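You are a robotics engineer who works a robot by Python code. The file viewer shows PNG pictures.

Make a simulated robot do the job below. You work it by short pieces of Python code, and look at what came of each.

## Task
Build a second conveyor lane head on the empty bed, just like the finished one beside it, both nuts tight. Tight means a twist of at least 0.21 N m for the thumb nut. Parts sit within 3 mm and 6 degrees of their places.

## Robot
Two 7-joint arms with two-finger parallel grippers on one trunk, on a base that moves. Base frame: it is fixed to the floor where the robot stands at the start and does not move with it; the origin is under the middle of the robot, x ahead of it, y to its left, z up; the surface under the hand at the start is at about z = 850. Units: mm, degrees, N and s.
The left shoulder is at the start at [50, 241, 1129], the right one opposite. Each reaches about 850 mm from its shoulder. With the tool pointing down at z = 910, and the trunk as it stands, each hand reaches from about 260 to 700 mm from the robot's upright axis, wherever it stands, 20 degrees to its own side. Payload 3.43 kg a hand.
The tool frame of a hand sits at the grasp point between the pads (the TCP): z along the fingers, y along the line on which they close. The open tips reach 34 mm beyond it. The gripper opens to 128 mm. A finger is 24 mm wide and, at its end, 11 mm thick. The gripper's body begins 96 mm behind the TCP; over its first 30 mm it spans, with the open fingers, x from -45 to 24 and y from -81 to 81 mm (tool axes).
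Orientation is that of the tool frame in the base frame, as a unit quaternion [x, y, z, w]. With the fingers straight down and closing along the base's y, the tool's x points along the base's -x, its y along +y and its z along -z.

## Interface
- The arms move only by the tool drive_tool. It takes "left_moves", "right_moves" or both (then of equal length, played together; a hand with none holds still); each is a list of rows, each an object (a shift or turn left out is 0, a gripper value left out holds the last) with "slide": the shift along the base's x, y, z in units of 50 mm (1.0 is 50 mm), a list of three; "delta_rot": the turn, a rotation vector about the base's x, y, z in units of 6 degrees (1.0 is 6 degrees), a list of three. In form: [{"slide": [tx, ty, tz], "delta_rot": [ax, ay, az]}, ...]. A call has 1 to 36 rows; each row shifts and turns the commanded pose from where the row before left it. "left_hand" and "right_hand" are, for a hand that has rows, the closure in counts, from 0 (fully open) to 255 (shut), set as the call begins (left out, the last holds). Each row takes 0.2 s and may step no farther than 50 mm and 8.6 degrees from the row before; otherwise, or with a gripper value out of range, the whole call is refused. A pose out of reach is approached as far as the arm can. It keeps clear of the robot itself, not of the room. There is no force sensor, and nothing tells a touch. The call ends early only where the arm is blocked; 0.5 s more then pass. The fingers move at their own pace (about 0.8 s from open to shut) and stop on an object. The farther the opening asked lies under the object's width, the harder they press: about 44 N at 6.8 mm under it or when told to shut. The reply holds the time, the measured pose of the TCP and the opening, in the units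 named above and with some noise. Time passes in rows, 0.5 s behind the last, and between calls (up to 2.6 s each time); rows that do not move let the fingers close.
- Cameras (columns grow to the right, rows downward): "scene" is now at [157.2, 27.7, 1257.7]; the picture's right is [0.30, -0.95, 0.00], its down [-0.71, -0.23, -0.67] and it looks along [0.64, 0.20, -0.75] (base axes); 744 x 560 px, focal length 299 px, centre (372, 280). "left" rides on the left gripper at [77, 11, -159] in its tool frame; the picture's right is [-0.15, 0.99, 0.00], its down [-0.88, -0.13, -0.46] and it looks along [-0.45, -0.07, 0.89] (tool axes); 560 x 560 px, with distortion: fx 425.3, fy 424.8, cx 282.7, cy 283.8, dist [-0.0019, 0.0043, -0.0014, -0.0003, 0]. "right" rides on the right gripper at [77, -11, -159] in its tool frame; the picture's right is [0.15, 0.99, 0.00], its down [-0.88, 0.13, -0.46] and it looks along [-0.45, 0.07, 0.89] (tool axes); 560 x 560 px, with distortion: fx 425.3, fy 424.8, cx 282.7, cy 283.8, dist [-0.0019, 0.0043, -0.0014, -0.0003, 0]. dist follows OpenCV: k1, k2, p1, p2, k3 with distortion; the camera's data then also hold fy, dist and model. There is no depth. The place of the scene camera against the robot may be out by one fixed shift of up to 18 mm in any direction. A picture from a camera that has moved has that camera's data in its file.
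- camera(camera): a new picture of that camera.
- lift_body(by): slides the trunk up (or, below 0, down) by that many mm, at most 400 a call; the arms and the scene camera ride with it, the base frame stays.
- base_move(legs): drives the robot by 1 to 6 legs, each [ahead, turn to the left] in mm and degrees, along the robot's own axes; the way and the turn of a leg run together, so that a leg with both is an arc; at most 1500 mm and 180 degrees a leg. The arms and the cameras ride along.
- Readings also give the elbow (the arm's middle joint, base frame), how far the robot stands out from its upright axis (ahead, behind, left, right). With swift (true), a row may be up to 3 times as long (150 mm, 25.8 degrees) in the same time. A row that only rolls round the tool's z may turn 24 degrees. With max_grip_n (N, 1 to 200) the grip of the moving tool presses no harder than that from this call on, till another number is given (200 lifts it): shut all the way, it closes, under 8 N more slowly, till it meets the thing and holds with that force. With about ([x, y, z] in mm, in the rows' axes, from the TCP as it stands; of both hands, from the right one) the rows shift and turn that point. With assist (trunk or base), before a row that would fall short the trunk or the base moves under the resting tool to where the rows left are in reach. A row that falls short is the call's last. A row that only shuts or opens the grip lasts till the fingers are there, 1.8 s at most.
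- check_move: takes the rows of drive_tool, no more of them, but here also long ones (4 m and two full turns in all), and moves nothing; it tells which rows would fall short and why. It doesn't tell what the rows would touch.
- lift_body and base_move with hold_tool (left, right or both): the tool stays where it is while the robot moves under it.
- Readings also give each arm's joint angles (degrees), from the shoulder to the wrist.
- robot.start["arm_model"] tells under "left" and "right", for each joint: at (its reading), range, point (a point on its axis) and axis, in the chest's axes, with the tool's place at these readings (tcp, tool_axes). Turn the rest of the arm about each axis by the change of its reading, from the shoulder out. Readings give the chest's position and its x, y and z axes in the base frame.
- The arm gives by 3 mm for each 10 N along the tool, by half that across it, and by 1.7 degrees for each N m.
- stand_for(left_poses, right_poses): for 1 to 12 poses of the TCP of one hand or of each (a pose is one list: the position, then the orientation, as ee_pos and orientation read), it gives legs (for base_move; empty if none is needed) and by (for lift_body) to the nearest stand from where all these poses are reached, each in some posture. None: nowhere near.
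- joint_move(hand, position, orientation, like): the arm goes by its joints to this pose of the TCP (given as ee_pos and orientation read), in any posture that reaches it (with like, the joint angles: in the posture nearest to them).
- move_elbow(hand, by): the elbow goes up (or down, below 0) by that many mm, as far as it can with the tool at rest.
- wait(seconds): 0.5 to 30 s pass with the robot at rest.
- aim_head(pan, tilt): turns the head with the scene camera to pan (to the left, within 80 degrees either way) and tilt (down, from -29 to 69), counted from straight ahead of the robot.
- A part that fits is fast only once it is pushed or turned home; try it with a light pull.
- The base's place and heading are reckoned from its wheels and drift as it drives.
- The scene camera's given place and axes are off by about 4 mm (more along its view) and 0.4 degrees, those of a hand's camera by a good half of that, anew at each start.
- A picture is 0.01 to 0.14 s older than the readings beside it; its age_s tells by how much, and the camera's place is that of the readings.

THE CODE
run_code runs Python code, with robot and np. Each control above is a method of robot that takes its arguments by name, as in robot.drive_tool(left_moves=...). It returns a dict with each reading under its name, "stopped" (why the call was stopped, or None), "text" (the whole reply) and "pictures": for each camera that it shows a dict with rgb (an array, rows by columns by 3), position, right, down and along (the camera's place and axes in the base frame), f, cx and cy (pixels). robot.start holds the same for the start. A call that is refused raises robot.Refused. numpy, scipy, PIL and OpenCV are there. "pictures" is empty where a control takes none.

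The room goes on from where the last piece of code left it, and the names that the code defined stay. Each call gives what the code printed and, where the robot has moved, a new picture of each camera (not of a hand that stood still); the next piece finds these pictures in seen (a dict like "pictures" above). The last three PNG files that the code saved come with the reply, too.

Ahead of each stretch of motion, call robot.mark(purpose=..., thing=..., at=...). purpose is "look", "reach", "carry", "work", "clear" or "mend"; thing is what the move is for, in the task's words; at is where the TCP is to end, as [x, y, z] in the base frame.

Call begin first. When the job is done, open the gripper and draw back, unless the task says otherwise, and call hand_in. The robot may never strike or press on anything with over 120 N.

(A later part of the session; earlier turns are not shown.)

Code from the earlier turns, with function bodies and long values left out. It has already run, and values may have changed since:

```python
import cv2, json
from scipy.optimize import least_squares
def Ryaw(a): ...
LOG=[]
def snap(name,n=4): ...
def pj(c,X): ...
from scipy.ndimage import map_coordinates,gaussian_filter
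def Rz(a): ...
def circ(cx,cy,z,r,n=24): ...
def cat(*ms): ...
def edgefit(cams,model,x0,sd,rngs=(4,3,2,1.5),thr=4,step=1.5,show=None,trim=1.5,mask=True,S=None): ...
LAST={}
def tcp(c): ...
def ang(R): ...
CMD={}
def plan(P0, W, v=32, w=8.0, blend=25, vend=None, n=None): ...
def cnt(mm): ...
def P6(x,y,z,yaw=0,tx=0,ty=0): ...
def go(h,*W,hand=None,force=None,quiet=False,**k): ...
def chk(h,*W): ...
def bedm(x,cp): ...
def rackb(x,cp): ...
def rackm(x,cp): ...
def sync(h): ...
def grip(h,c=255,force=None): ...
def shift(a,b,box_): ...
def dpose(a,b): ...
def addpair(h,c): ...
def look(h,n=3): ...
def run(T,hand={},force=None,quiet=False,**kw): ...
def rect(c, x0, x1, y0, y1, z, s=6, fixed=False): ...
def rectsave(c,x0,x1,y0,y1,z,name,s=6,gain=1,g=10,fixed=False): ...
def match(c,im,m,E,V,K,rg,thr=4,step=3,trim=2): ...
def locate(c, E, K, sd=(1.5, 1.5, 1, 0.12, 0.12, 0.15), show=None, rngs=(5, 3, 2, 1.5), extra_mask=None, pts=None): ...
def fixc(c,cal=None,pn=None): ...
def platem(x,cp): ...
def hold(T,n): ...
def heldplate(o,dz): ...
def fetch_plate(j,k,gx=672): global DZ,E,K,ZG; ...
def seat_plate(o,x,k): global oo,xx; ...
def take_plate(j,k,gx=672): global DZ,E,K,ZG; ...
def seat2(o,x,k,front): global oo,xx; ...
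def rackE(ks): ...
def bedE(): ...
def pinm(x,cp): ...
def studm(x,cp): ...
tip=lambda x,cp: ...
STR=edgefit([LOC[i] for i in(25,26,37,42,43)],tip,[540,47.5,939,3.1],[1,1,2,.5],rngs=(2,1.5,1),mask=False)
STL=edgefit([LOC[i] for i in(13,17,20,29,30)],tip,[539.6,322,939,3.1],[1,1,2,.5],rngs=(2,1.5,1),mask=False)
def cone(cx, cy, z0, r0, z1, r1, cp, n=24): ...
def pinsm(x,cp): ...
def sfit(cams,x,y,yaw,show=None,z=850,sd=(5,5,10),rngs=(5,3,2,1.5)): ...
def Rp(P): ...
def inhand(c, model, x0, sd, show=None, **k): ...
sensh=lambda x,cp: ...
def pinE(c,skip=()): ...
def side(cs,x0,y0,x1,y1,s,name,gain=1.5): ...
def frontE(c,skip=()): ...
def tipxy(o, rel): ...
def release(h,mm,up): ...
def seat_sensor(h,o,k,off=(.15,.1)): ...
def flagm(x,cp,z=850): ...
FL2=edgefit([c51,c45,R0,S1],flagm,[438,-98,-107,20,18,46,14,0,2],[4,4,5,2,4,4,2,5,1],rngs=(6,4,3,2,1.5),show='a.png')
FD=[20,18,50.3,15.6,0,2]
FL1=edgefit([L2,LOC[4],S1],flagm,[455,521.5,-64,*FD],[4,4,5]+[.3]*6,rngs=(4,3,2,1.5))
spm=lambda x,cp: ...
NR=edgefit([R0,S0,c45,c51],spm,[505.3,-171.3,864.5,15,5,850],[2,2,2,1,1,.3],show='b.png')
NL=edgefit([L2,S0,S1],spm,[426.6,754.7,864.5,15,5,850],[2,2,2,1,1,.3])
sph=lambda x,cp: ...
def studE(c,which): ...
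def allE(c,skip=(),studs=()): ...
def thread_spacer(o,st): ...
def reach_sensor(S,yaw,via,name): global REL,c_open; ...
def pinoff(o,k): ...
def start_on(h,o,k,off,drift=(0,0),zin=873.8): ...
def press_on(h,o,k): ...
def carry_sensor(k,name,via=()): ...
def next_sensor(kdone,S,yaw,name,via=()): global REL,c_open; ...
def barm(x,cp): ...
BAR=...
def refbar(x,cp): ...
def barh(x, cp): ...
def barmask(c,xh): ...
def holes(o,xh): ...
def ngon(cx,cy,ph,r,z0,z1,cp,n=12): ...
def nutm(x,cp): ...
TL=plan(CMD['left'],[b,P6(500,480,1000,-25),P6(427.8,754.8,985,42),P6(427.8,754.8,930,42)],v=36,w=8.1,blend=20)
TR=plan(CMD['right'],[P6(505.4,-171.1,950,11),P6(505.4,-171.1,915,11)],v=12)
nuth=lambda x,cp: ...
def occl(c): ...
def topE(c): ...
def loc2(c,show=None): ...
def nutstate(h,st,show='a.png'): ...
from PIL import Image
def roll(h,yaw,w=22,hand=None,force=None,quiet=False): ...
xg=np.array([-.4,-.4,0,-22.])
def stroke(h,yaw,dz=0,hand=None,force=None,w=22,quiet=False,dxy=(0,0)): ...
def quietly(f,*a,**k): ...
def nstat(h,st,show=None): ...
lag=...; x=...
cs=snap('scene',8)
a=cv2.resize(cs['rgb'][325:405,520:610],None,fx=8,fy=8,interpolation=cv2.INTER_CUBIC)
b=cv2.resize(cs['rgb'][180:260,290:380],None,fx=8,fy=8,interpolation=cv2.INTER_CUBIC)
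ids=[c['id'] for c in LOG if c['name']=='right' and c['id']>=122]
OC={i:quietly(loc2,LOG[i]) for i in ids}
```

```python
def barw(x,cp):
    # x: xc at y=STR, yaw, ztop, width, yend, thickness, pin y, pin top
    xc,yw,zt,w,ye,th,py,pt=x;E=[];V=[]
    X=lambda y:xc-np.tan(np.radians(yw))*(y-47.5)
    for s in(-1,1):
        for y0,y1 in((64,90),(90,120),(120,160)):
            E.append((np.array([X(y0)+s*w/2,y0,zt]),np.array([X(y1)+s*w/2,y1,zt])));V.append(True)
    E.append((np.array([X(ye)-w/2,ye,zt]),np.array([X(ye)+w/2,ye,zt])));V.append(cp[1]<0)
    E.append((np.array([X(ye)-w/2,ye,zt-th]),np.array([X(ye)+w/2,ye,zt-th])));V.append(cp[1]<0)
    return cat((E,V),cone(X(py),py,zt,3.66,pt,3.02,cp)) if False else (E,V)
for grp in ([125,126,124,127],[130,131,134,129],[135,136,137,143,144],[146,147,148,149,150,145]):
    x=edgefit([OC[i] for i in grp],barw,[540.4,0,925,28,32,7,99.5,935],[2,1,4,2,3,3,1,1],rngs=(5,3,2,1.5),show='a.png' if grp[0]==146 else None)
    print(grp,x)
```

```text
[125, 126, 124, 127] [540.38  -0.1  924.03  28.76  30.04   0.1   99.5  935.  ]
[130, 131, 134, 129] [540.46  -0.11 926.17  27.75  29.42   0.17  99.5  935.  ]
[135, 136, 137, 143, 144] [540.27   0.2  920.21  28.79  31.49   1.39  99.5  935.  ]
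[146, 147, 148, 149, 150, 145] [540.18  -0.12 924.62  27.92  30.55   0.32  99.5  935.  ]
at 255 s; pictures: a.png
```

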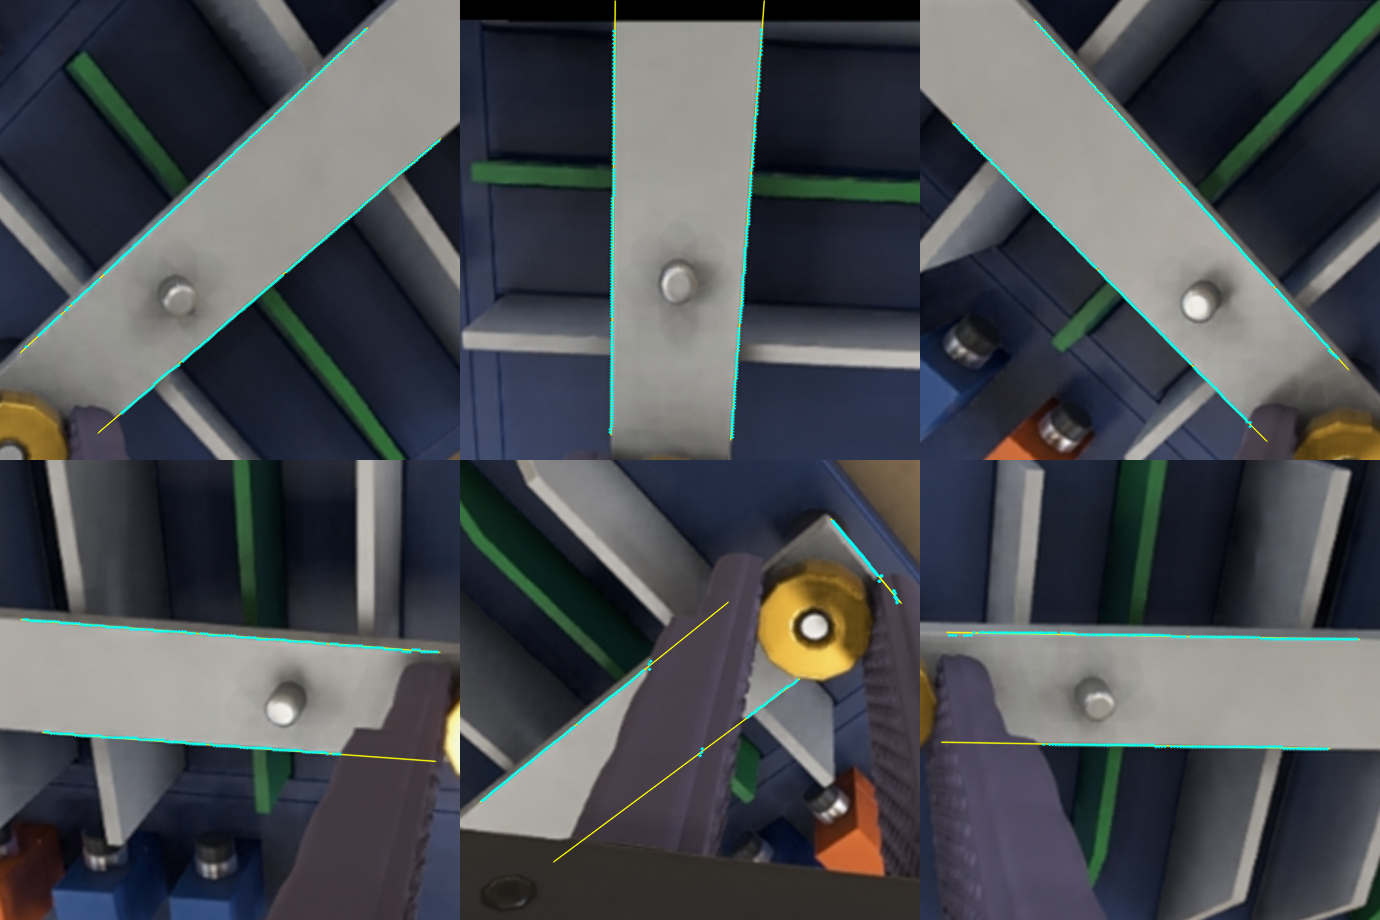

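```python
stroke('right',-268,0,quiet=True);lag,x,p=nstat('right',STR,'a.png')
if lag<.4 and abs(x[2])<3.5 and LAST['right']['o']<26.8:
    stroke('right',32,0.3,hand=cnt(36),quiet=True);nstat('right',STR)
    stroke('right',CMD['right'][5]-44,-.1,hand=255,force=20,quiet=True);lag,x,p=nstat('right',STR,'a.png')
    while lag<.4 and abs(x[2])<3.5 and LAST['right']['o']<26.9 and CMD['right'][5]>-226:
        stroke('right',CMD['right'][5]-44,-.1,quiet=True);lag,x,p=nstat('right',STR,'a.png')
```

```text
yaw -268 lag read 0.10 vis 0.40  phase 1.1  open 26.2 top 938.25 inhand [ -0.39   0.19 -21.77] tcp-cmd [-1.53 -0.    0.73]
yaw 32 lag read 0.36 vis 0.21  phase 0.7  open 36.7 top 939.80 inhand [ -1.47  -0.78 -20.9 ] tcp-cmd [-1.14  0.77  1.11]
yaw -12 lag read 0.30 vis 0.27  phase 3.4  open 26.7 top 939.76 inhand [ -0.97  -0.28 -21.22] tcp-cmd [-0.96 -0.15  1.48]
yaw -56 lag read 0.13 vis 0.86  phase 2.3  open 26.7 top 938.29 inhand [  0.73  -0.41 -22.46] tcp-cmd [-1.52  0.41  1.34]
yaw -100 lag read 0.27 vis 0.58  phase 3.6  open 27.3 top 939.00 inhand [  0.61  -0.54 -21.83] tcp-cmd [-0.86  0.35  1.52]
at 264 s; pictures: scene, right, a.png
```

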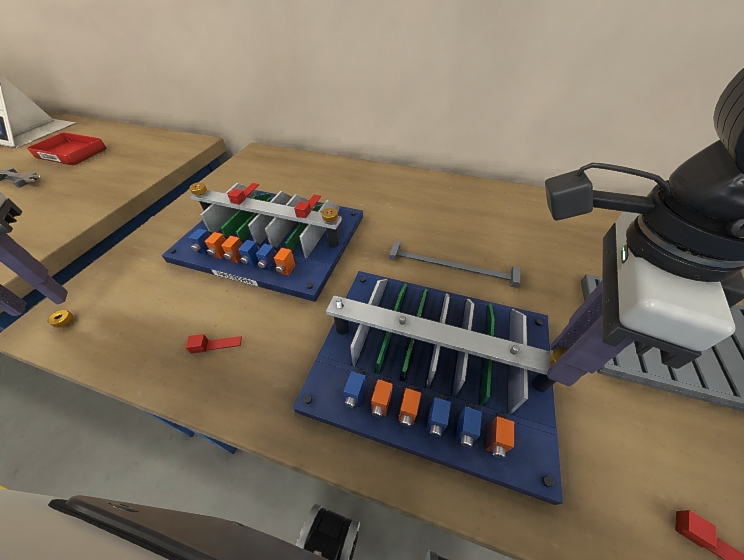

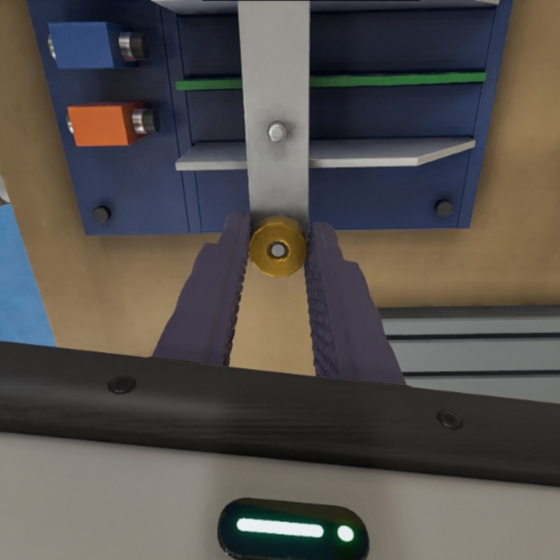

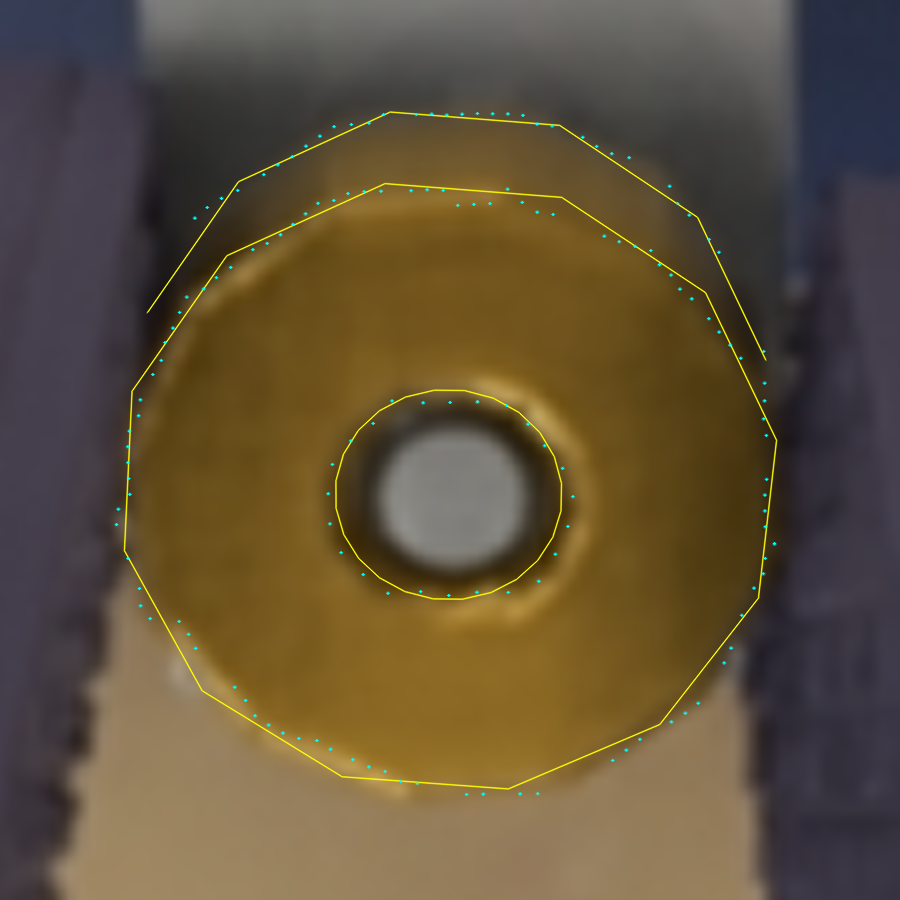

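```python
def phase(c,x0):
    f=fixc(c,pn=np.zeros(6));p,R=tcp(c);D=Ryaw(0)@R.T
    o=dict(f);o['position']=D@(f['position']-p);o['_R']=D@f['_R'];o['right'],o['down'],o['along']=o['_R'].T;o['fixed']=True
    im=gaussian_filter(c['rgb'].astype(float),(.4,.4,0));a=np.radians(np.arange(0,360,2.));r=np.arange(12.2,15.2,.05)
    P=np.stack([x0[0]+r[None]*np.cos(a)[:,None],x0[1]+r[None]*np.sin(a)[:,None],x0[3]+0*r[None]*a[:,None]],-1)
    q=pj(o,P.reshape(-1,3)).reshape(len(a),len(r),2)
    pr=np.stack([map_coordinates(im[...,k],[q[...,1],q[...,0]],order=1) for k in range(3)],-1)
    g=np.linalg.norm(pr[:,8:]-pr[:,:-8],axis=-1);rr=r[4:-4][g.argmax(1)]
    w=(np.cos(a)<.3)
    A=np.c_[np.ones_like(a),np.cos(a),np.sin(a),np.cos(2*a),np.sin(2*a),np.cos(12*a),np.sin(12*a)]
    s=least_squares(lambda k:(A@k-rr)[w],np.r_[13.6,np.zeros(6)],loss='soft_l1',f_scale=.1).x
    ph=np.degrees(np.arctan2(s[6],s[5]))/12-15
    return (ph+15)%30-15,np.hypot(s[5],s[6])
ids=[c['id'] for c in LOG if c['name']=='right' and c['id']>=149]
for i in ids:
    c=LOG[i];x=quietly(inhand,c,nuth,xg,[2,2,8,.5],rngs=(4,2,1.5),mask=False)
    print(i,c['cmd'][5],c['open'],phase(c,x),c['read'][5],ang(tcp(c)[1]))
side([LOG[i] for i in ids[-4:]],240,205,320,290,5,'a.png',gain=1.8)
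```

```text
149 -184.0 26.2 (np.float64(0.16657399323287336), np.float64(0.13411091880889833)) 175.98692213342946 [ -0.     0.5  176.02]
150 -228.0 26.2 (np.float64(0.4293416942824777), np.float64(0.25730233454624707)) 132.09828937215357 [  0.1    0.34 132.06]
152 -268.0 26.2 (np.float64(2.30238563920944), np.float64(0.1839821395368229)) 92.10682095084981 [ 0.01 -0.01 92.09]
153 32.0 36.7 (np.float64(0.7786037974291347), np.float64(0.20802396896247816)) 32.41037074294351 [-0.13 -0.33 32.31]
154 -12.0 26.7 (np.float64(2.6508529329021897), np.float64(0.13080085404330333)) -11.706182600999611 [ -0.33  -0.42 -11.7 ]
155 -56.0 26.7 (np.float64(3.2494530833284117), np.float64(0.20083076297541072)) -55.94945984057527 [ -0.35   0.12 -55.79]
156 -100.0 27.3 (np.float64(14.353619419197429), np.float64(0.16859573967820554)) -99.72902887552105 [ -0.38   0.18 -99.73]
at 264 s; pictures: a.png
```

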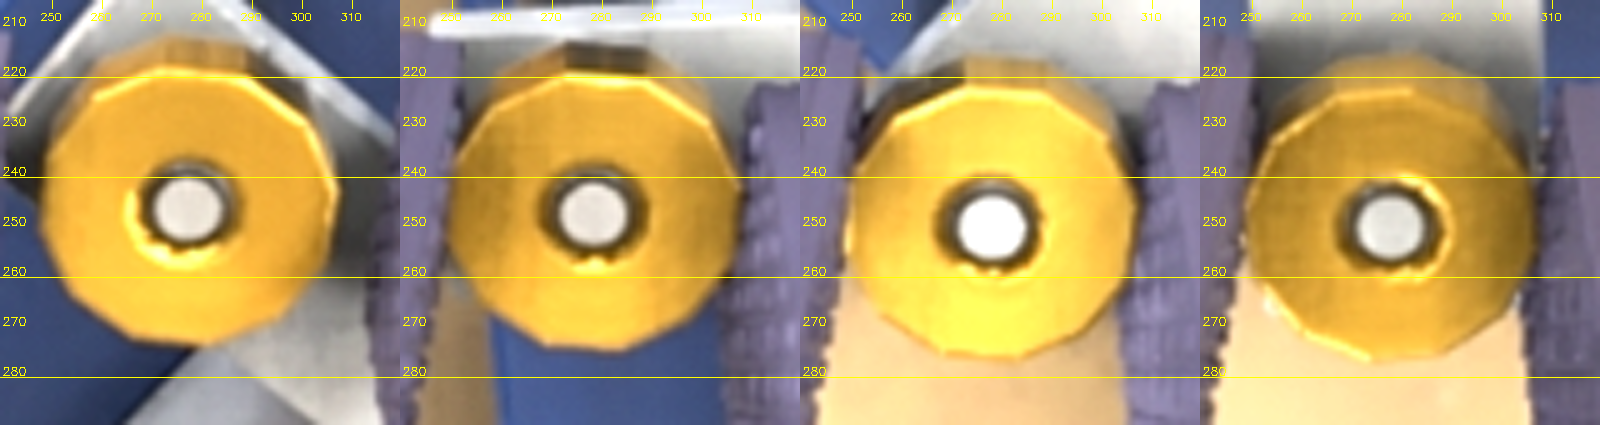

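```python
stroke('right',-122,0,hand=255,force=32,w=11);lag,x,p=nstat('right',STR,'a.png')
print(phase(LOG[-1],x))
```

```text
right t 265.8 cmd [ 541.1    48.2   959.3    -0.15    0.   -122.  ] 
   err cam [-0.75 -0.29  0.98  0.08  0.21  0.41] read [-0.4   2.1   0.7   0.09  0.1   0.41] open 26.5 q [102, 37, -90, 117, -78, 92, 22]
yaw -122 lag read 0.41 vis 0.70  phase 2.9  open 26.5 top 939.21 inhand [  1.58  -0.43 -21.6 ] tcp-cmd [-0.37  0.81  1.51]
(np.float64(2.3214764669577264), np.float64(0.18310423111026553))
at 266 s; pictures: scene, right, a.png
```

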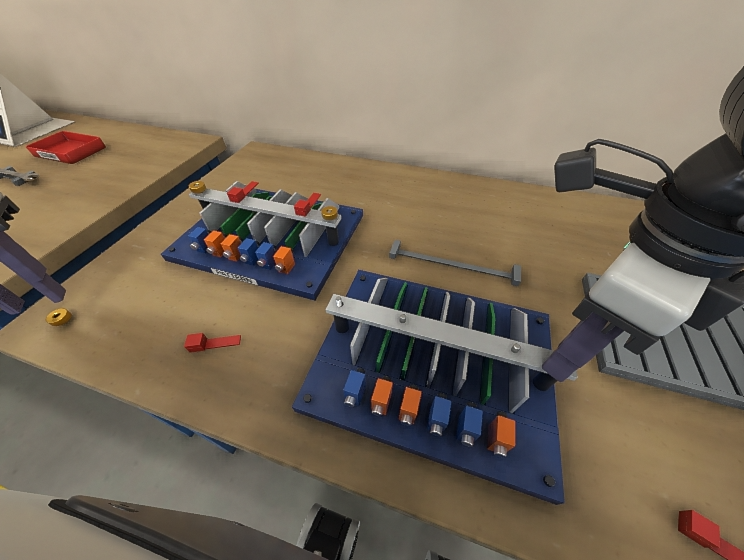

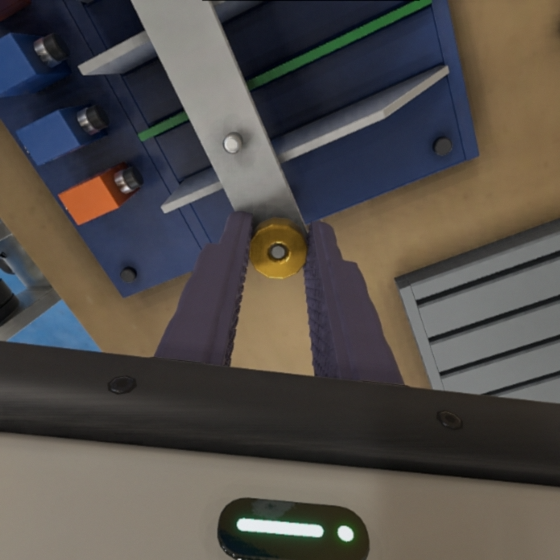

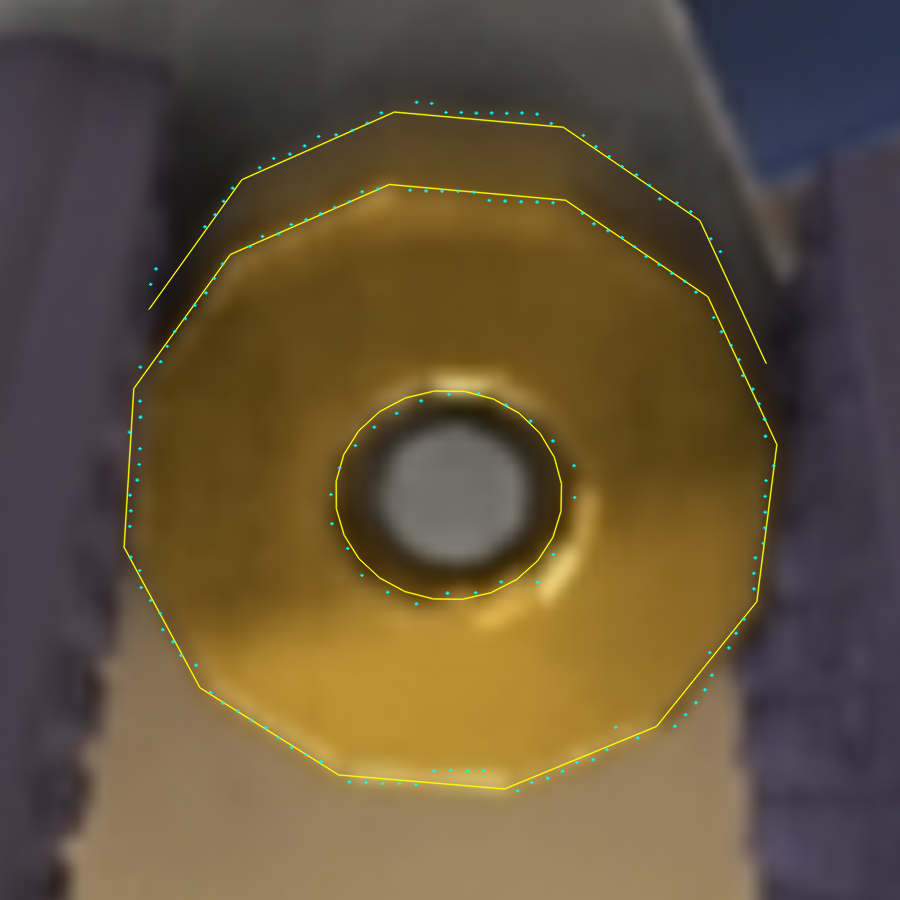

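```python
stroke('right',-132,0,w=11);lag,x,p=nstat('right',STR,'a.png')
print(phase(LOG[-1],x))
```

```text
right t 266.3 cmd [ 541.1    48.2   959.3    -0.15    0.   -132.  ] 
   err cam [-0.76  0.45  0.96  0.05  0.23  0.69] read [-0.3   2.1   0.7   0.31  0.2   0.93] open 26.5 q [102, 37, -90, 117, -78, 92, 32]
yaw -132 lag read 0.81 vis 1.53  phase 2.7  open 26.5 top 939.28 inhand [  1.61  -0.33 -21.59] tcp-cmd [-0.23  0.69  1.56]
(np.float64(2.905652788349826), np.float64(0.18442880474585627))
at 266 s; pictures: scene, right, a.png
```

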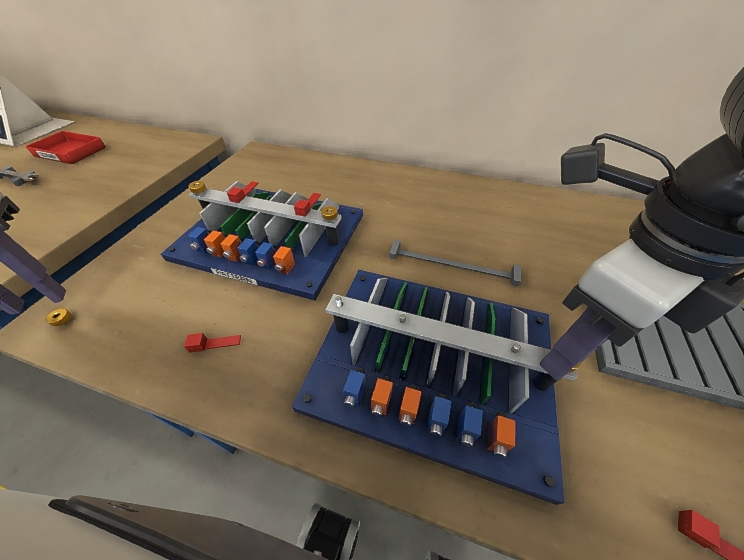

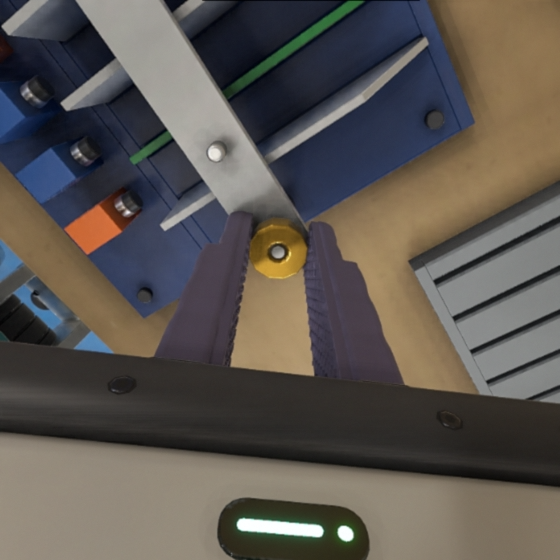

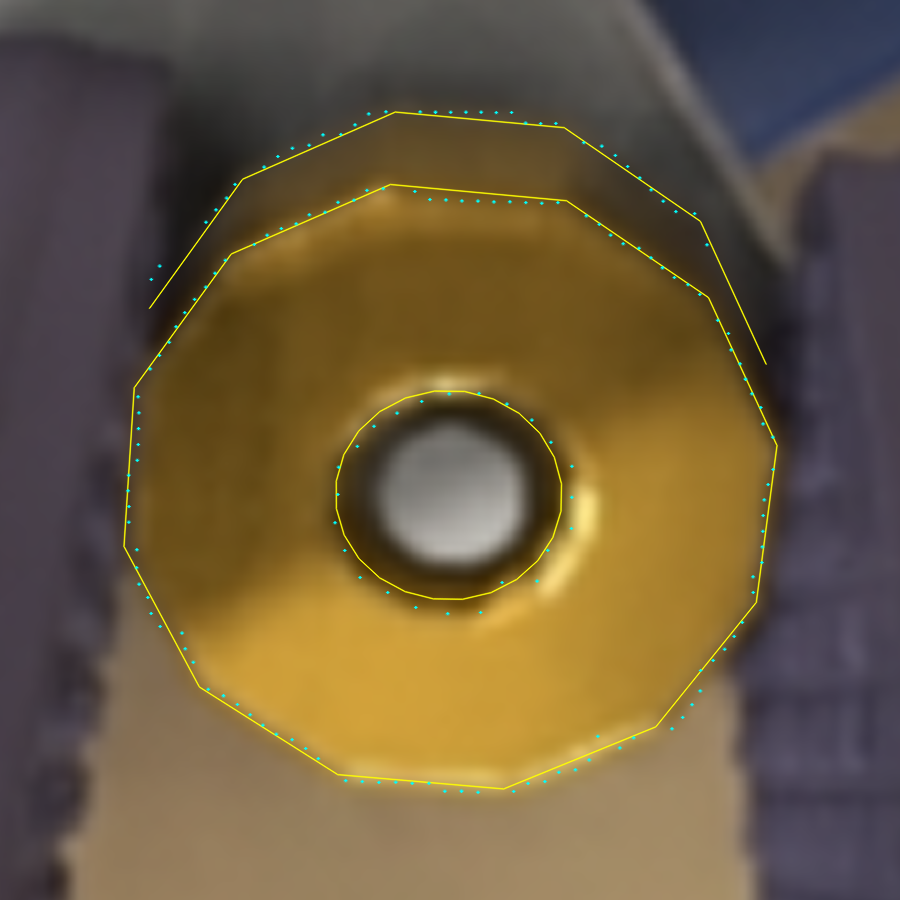

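```python
def pinm(x,cp): return cat(circ(x[0],x[1],x[2],x[3]),cone(x[0],x[1],x[2]-8,3.66,x[2]-2.5,3.66,cp))
ids=[c['id'] for c in LOG if c['name']=='right' and c['id']>=122]
for i in ids:
    if i not in OC: OC[i]=quietly(loc2,LOG[i])
for grp in ([145,146,147,148,149],[154,155,156,157,158,149]):
    x=edgefit([OC[i] for i in grp],lambda x,cp:circ(*x),[540.3,99.5,934.5,3],[2,2,3,1],rngs=(3,2,1.5),show='a.png');print(x)
c=look('left');x=inhand(c,nuth,[-1.5,-.14,-1.3,-65.8],[2,2,8,.5],rngs=(3,2,1.5),mask=False,show='b.png');print(x,phase(c,x))
```

```text
[540.17  99.36 933.68   3.13]
[540.1   99.28 933.74   3.07]
[ -1.84   0.34  -2.13 -66.32] (np.float64(-2.1825963948804503), np.float64(0.18470536550190295))
at 266 s; pictures: a.png, b.png
```

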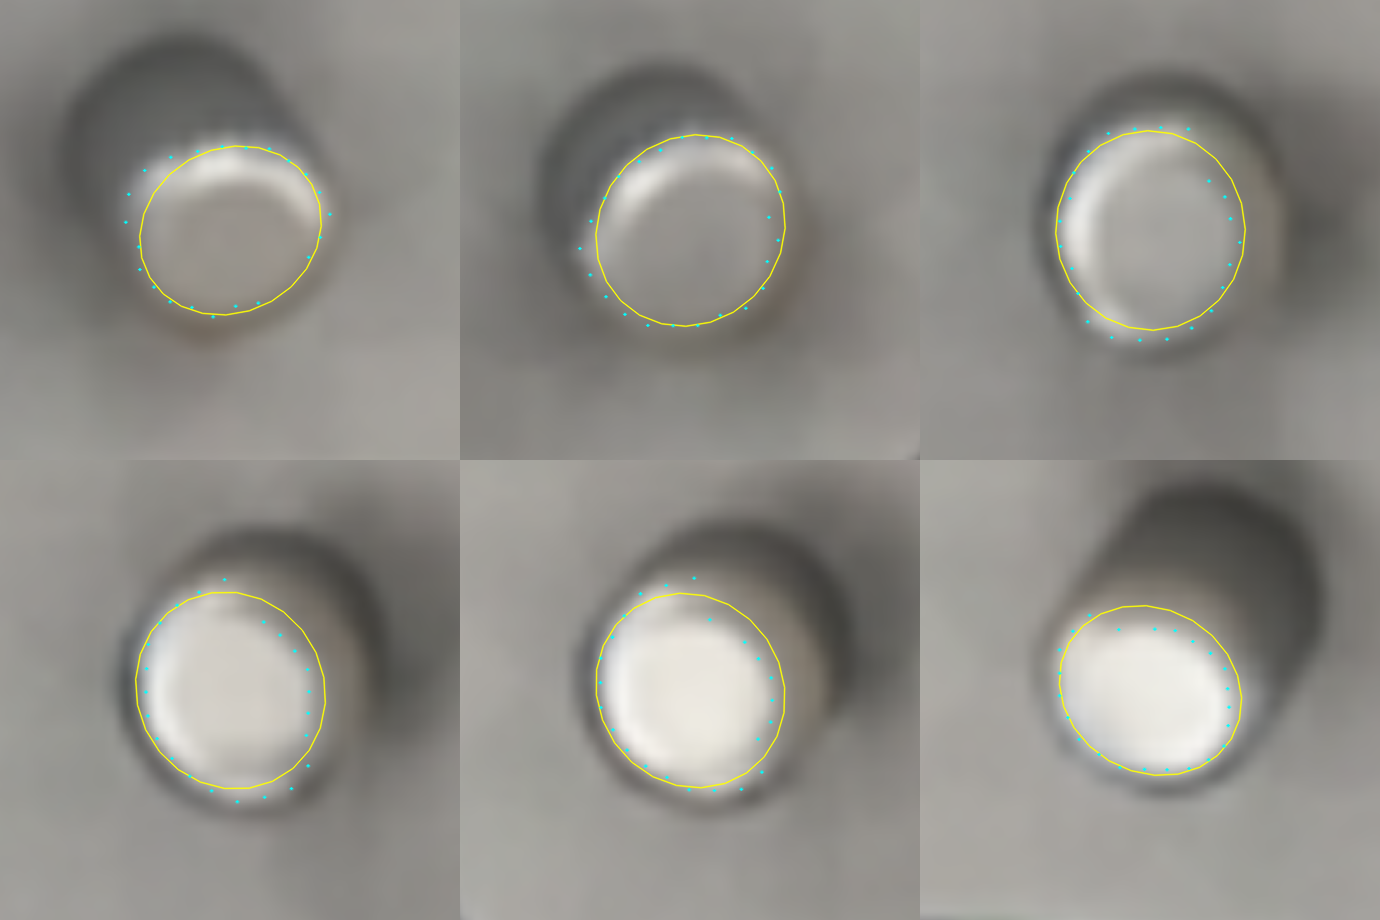

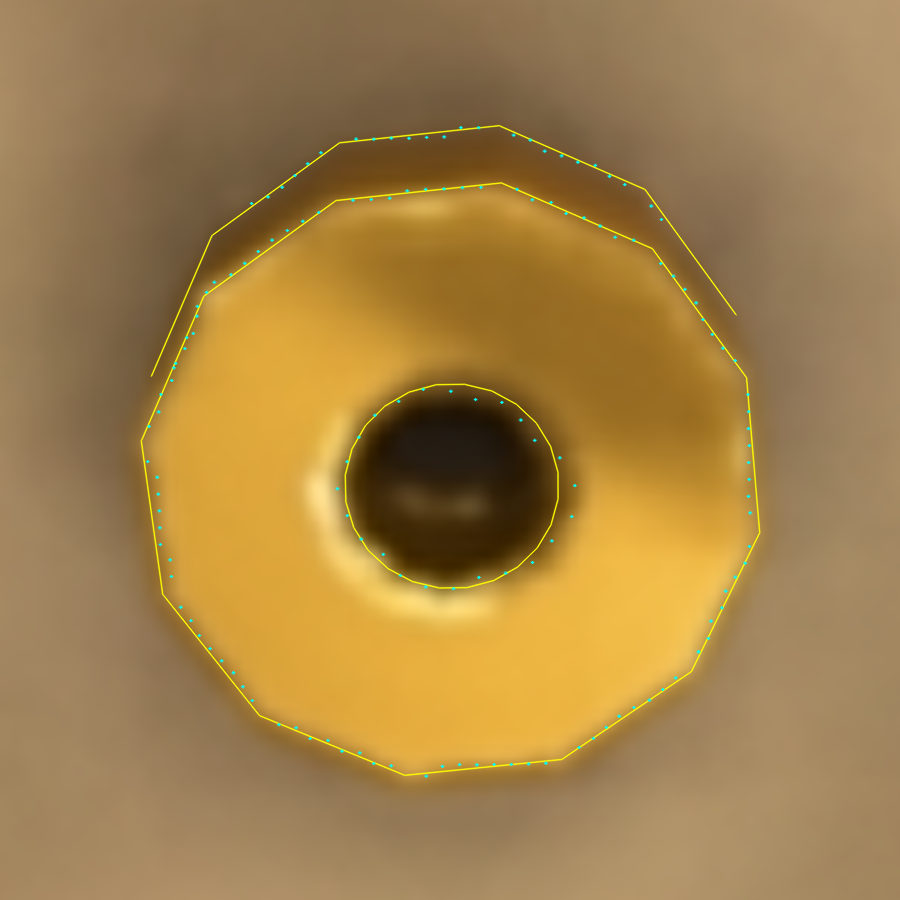

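```python
PINR=np.array([540.2,99.3,934.])
robot.mark(purpose='clear',thing='right thumb nut',at=[541,48,990])
P0=CMD['right'].copy()
run({'right':np.array([P0,P0])},{'right':cnt(40)},quiet=True);assert LAST['right']['o']>36
robot.mark(purpose='reach',thing='left thumb nut (left hand) and right flag (right hand)',at=[426.2,754,886.6])
TR=plan(P0,[P0+[0,0,42,0,0,0],P6(436.1,-98.3,975,-108.6),P6(436.1,-98.3,930,-108.6)],v=30)
TL=plan(CMD['left'],[P6(426.2,754.0,910,40.2),P6(426.2,754.0,886.8,40.2)],v=10)
run({'right':TR,'left':TL})
c=look('left');x=inhand(c,nuth,[0,-.2,0,-22.8],[2,2,8,.7],rngs=(4,2,1.5),mask=False,show='a.png');print(x,phase(c,x))
```

```text
left t 269.4 cmd [426.2 754.  886.8   0.    0.   40.2] 
   err cam [-1.31  2.3  -0.01  0.12  0.29 -0.16] read [-1.2   2.    0.2   0.1   0.4  -0.07] open 40.2 q [97, 110, -96, 105, 88, -91, 35]
right t 269.4 cmd [ 436.1  -98.3  930.     0.     0.  -108.6] 
   err cam [ 2.54 -0.27 10.95 -0.03  0.58 -0.04] read [ 2.2   0.9  10.8   0.01  0.57 -0.11] open 40.6 q [97, 76, -85, 144, -79, 96, -3]
[  0.93  -1.92  -0.33 -23.83] (np.float64(-0.6941494343950136), np.float64(0.17876533565188465))
at 269 s; pictures: scene, right, left, a.png
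```

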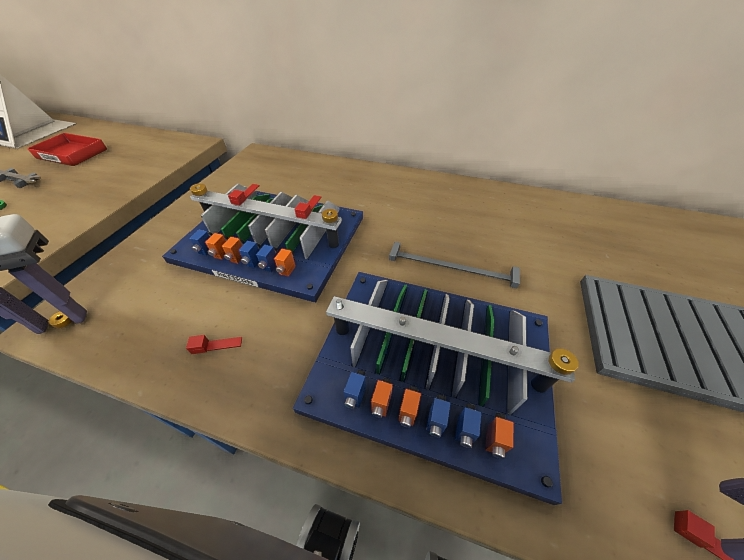

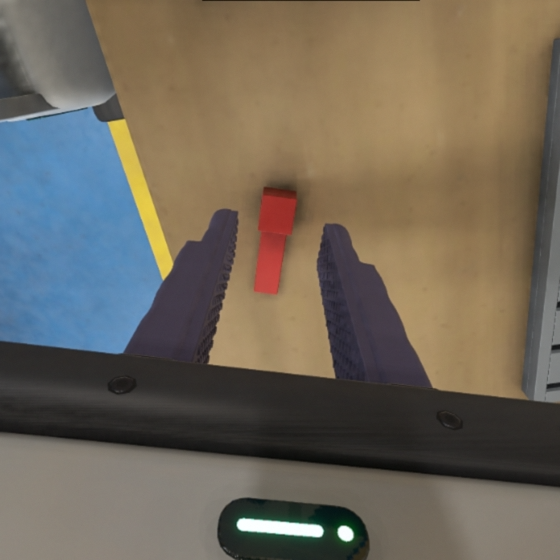

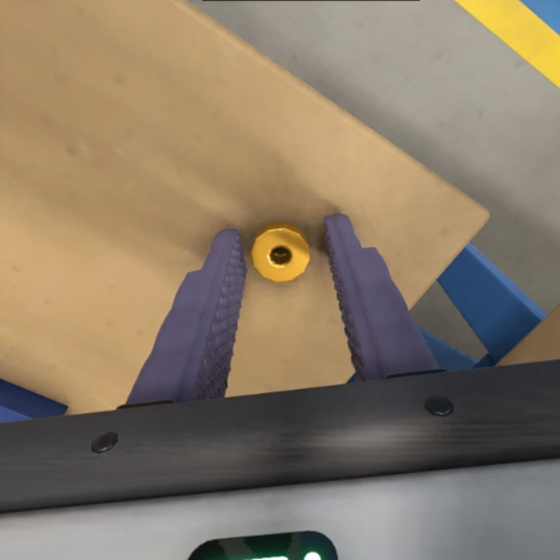

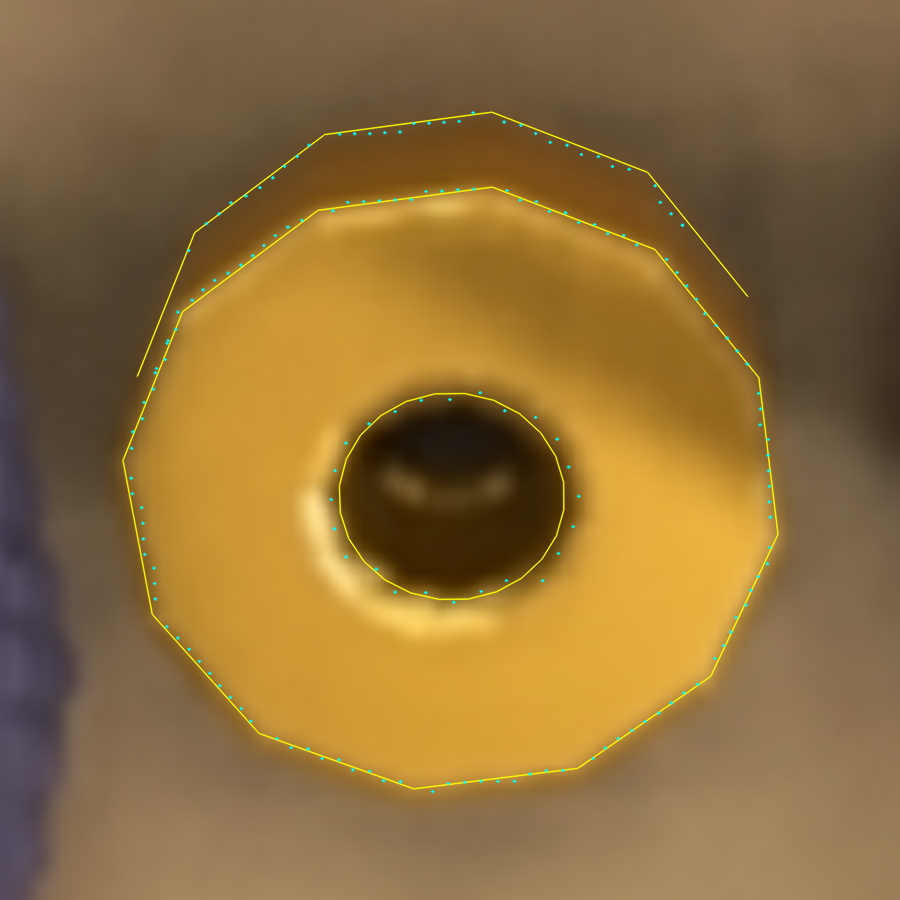

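```python
print(LAST['r']['text'])
r=robot.camera(camera='right');print(r['text'])
print([ (j['range']) for j in robot.start['arm_model']['right']['joints']] if 'joints' in robot.start['arm_model']['right'] else robot.start['arm_model']['right'])
chk('right',P6(436.1,-98.3,886,-108.6))
```

```text
time_s: 269.4
left_ee_pos: [425.0, 756.0, 887.0]
left_orientation: [-0.343, 0.939, 0.002, -0.003]
left_opening: 40.2
left_joint angles: [96.7, 109.9, -96.0, 104.7, 87.8, -91.2, 34.8]
left_elbow: [128.1, 707.9, 1120.3]
right_ee_pos: [438.3, -97.4, 940.8]
right_orientation: [0.813, 0.583, -0.004, -0.003]
right_opening: 40.6
right_joint angles: [96.8, 76.1, -85.0, 143.9, -79.0, 95.7, -2.7]
right_elbow: [312.6, -367.3, 1147.0]
right hand out of reach, approached as far as the arm can: row 10 (row 10: joint 4 at its end (1 is at the shoulder); short by 9.0 mm and 0.0 degrees)
left joints allow a turn about the tool's z of: [200.0, -130.0]
right joints allow a turn about the tool's z of: [170.0, -170.0]
trunk travel left (down, up): [-300.0, 101.0]
robot x, y, heading: [168.7, 170.7, 0.3]
stands out: [340.0, 280.0, 651.0, 596.0]
chest position: [167.7, 168.3, 1131.4]
chest axes: [[1.0, 0.0035, 0.0], [-0.0035, 1.0, 0.0], [0.0, 0.0, 1.0]]
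head pan, tilt: [17.6, 48.2]
taken
{'at': [114.95, 16.12, -79.35, 79.69, -68.2, 110.44, -110.14], 'range': [[-66.0, 170.0], [-23.0, 147.0], [-147.0, 147.0], [2.0, 144.0], [-164.0, 164.0], [-115.0, 115.0], [-172.0, 172.0]], 'point': [[50.0, -176.8, 0.0], [50.0, -241.2, 0.0], [131.0, -267.0, 37.7], [323.4, -308.3, 131.3], [370.9, -232.8, 171.9], [436.7, -53.4, 243.4], [436.8, -53.4, 188.4]], 'axis': [[0.0, -1.0, 0.0], [0.4218, 0.0, -0.9067], [0.8711, -0.2777, 0.4052], [-0.461, -0.1776, 0.8694], [0.3226, 0.8792, 0.3507], [-0.9388, 0.3446, -0.0003], [0.0008, 0.0013, -1.0]], 'slides': [False, False, False, False, False, False, False], 'tcp': [436.9, -53.1, 7.4], 'tool_axes': [[-1.0, 0.0002, -0.0008], [0.0002, 1.0, 0.0013], [0.0008, 0.0013, -1.0]]}
right hand would fall short: row 1 (row 1: joint 4 at its end (1 is at the shoulder); short by 22.0 mm and 0.0 degrees; the last pose is in reach with the trunk moved by -50.0 mm; with assist the robot looks for a place from which the rows are in reach)
at 269 s; pictures: scene
```

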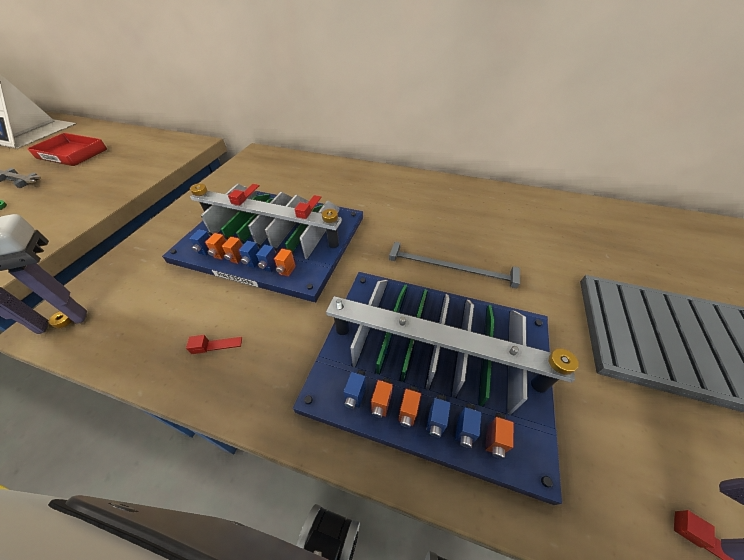

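```python
print(len(TR),TR[9:])
robot.mark(purpose='reach',thing='left thumb nut',at=[428,753.3,885.8])
P0=CMD['left'].copy();d=Rz(40.2)@np.array([.9,-1.5,-1.0]);P1=P0+np.r_[d,0,0,0]
run({'left':np.array([P0,P1,P1])},{'left':255},20)
c=look('left');x=inhand(c,nuth,[0,-.2,0,-22.8],[2,2,8,.7],rngs=(4,2,1.5),mask=False,show='a.png');print(x,phase(c,x))
W=[P1+[0,0,60,0,0,0],P6(500,560,1005,65),P6(540.5,322.2,1005,86),P6(540.5,322.2,985,86)]
chk('left',*W,P6(540.5,322.2,964,86),P6(540.5,322.2,960,-244))
```

```text
11 [[ 436.1   -98.3   938.72    0.      0.   -108.6 ]
 [ 436.1   -98.3   930.      0.      0.   -108.6 ]]
left t 270.8 cmd [427.86 753.44 885.8    0.     0.    40.2 ] 
   err cam [-0.06  0.48 -0.16  0.01  0.27 -0.22] read [ 0.84  0.86  1.4   0.1   0.4  -0.21] open 26.7 q [98, 110, -96, 105, 88, -92, 35]
[  0.27   0.17  -0.44 -23.07] (np.float64(-3.9557914596965578), np.float64(0.11645599421810708))
every row is in reach
at 271 s; pictures: scene, left, a.png
```

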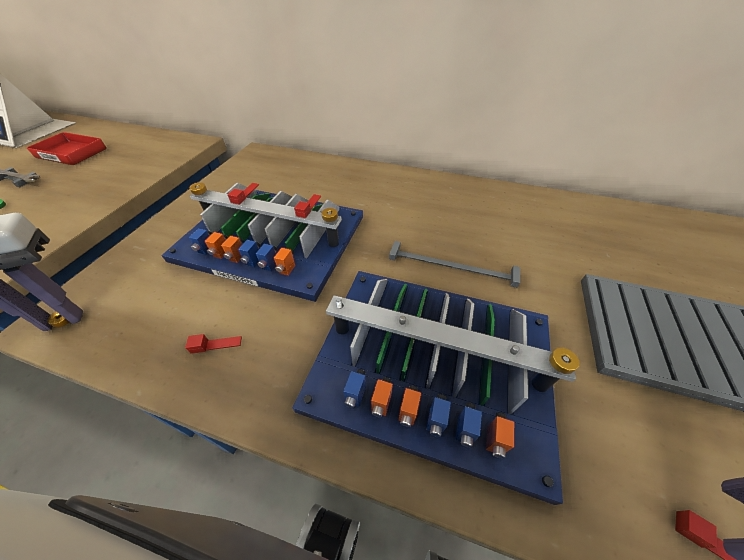

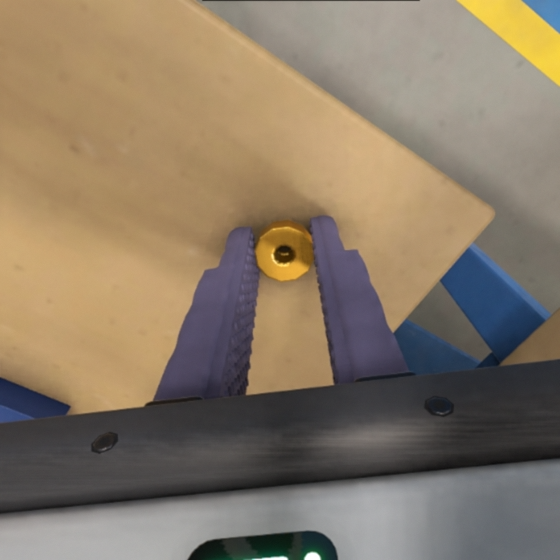

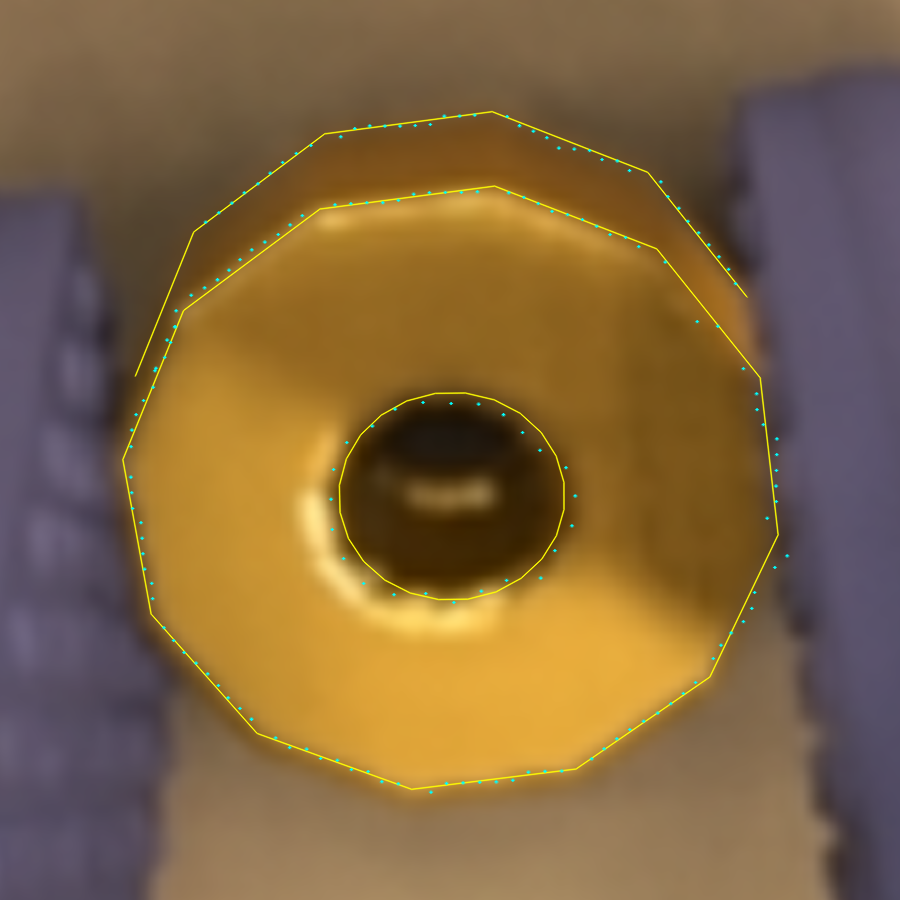

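```python
robot.mark(purpose='carry',thing='left thumb nut',at=[540,322.2,969])
go('left',W[0],W[1],P6(540.3,322.2,1008,86),P6(540.3,322.2,982,86),v=32,blend=30)
xg=np.array([.27,.1,0,-23.07])
o,x,p=nutstate('left',STL)
```

```text
left t 274.9 cmd [540.3 322.2 982.    0.    0.   86. ] 
   err cam [ 1.09 -0.21  0.58  0.05  0.43 -0.14] read [-0.3   1.3  -0.1   0.02  0.49 -0.05] open 26.6 q [102, 43, -86, 118, 104, -96, 162]
locate 162 d [-0.25  0.02 -0.77 -0.08  0.04  0.05] +- [0.19 0.12 0.14 0.07 0.08 0.03] n 554 med 0.25 tcp [541.13 322.01 981.81  -0.04   0.47  85.9 ]
nut in hand [  0.35   0.25   0.36 -23.04]  top [  0.82   0.21 958.78]  tcp-cmd [ 0.83 -0.19 -0.19 -0.04  0.47 -0.1 ]
at 275 s; pictures: scene, left, a.png
```

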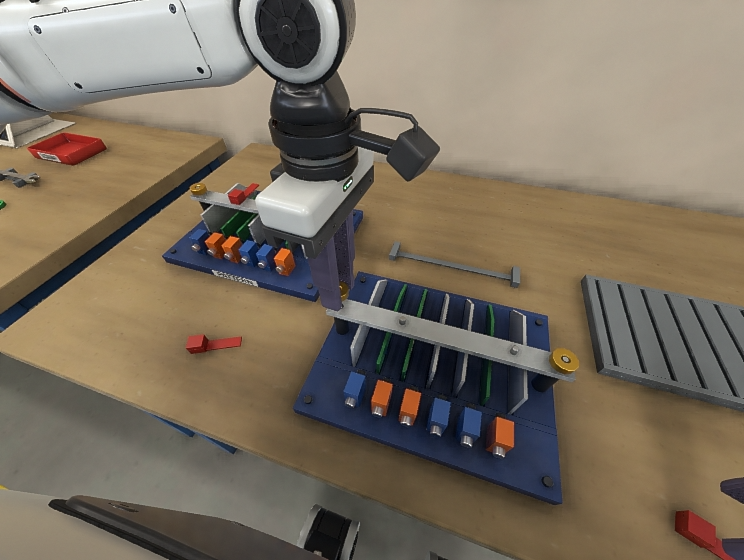

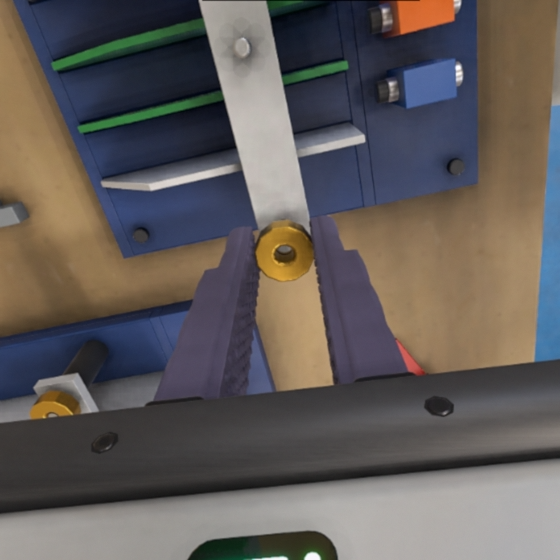

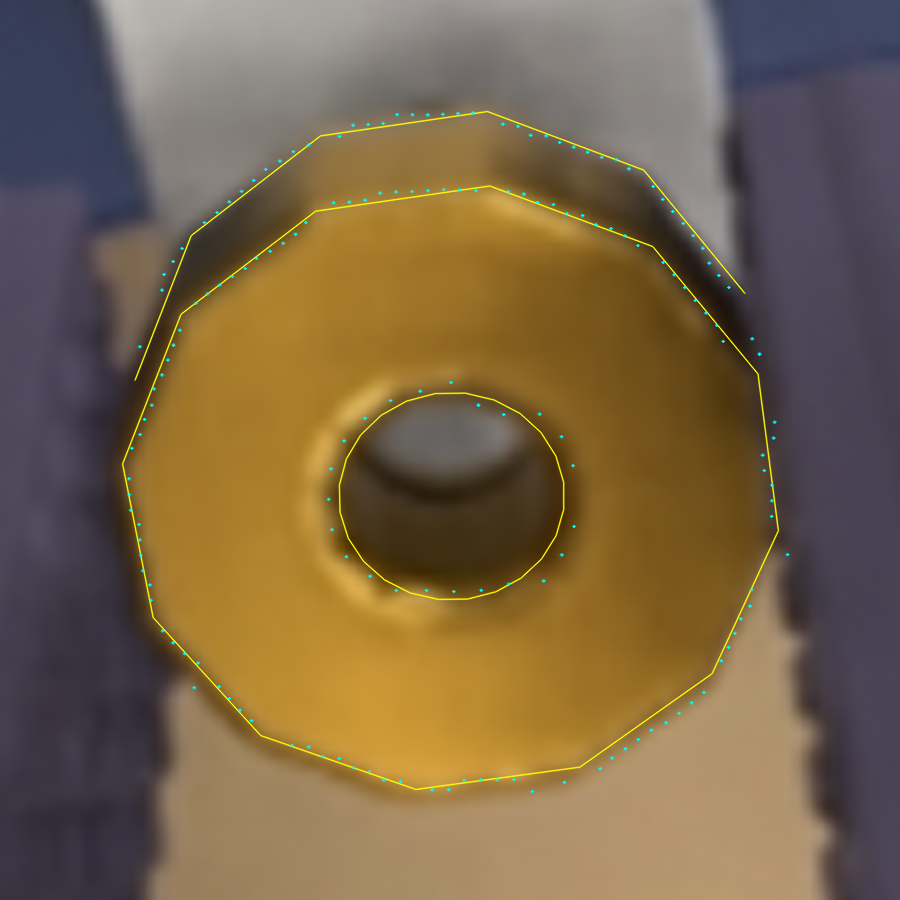

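```python
P0=CMD['left'].copy()
go('left',P0+[-.8,-.2,-4,0,-.3,0],P0+[-.8,-.2,-14.8,0,-.3,0],v=3.2,blend=1)
o,x,p=nutstate('left',STL)
```

```text
left t 276.4 cmd [539.5 322.  967.2   0.   -0.3  86. ] 
   err cam [ 0.16  0.16  1.01  0.15  0.39 -0.18] read [-0.5  -0.8   0.7   0.17  0.46 -0.05] open 26.6 q [100, 43, -87, 119, 101, -95, 163]
locate 163 d [ 0.16 -0.17 -1.59 -0.07  0.03  0.06] +- [0.17 0.1  0.13 0.07 0.07 0.03] n 558 med 0.24 tcp [539.83 322.   966.62   0.08   0.12  85.88]
nut in hand [  0.2    0.31   0.28 -23.12]  top [ -0.42   0.1  943.51]  tcp-cmd [ 0.33 -0.   -0.58  0.08  0.42 -0.12]
at 276 s; pictures: scene, left, a.png
```

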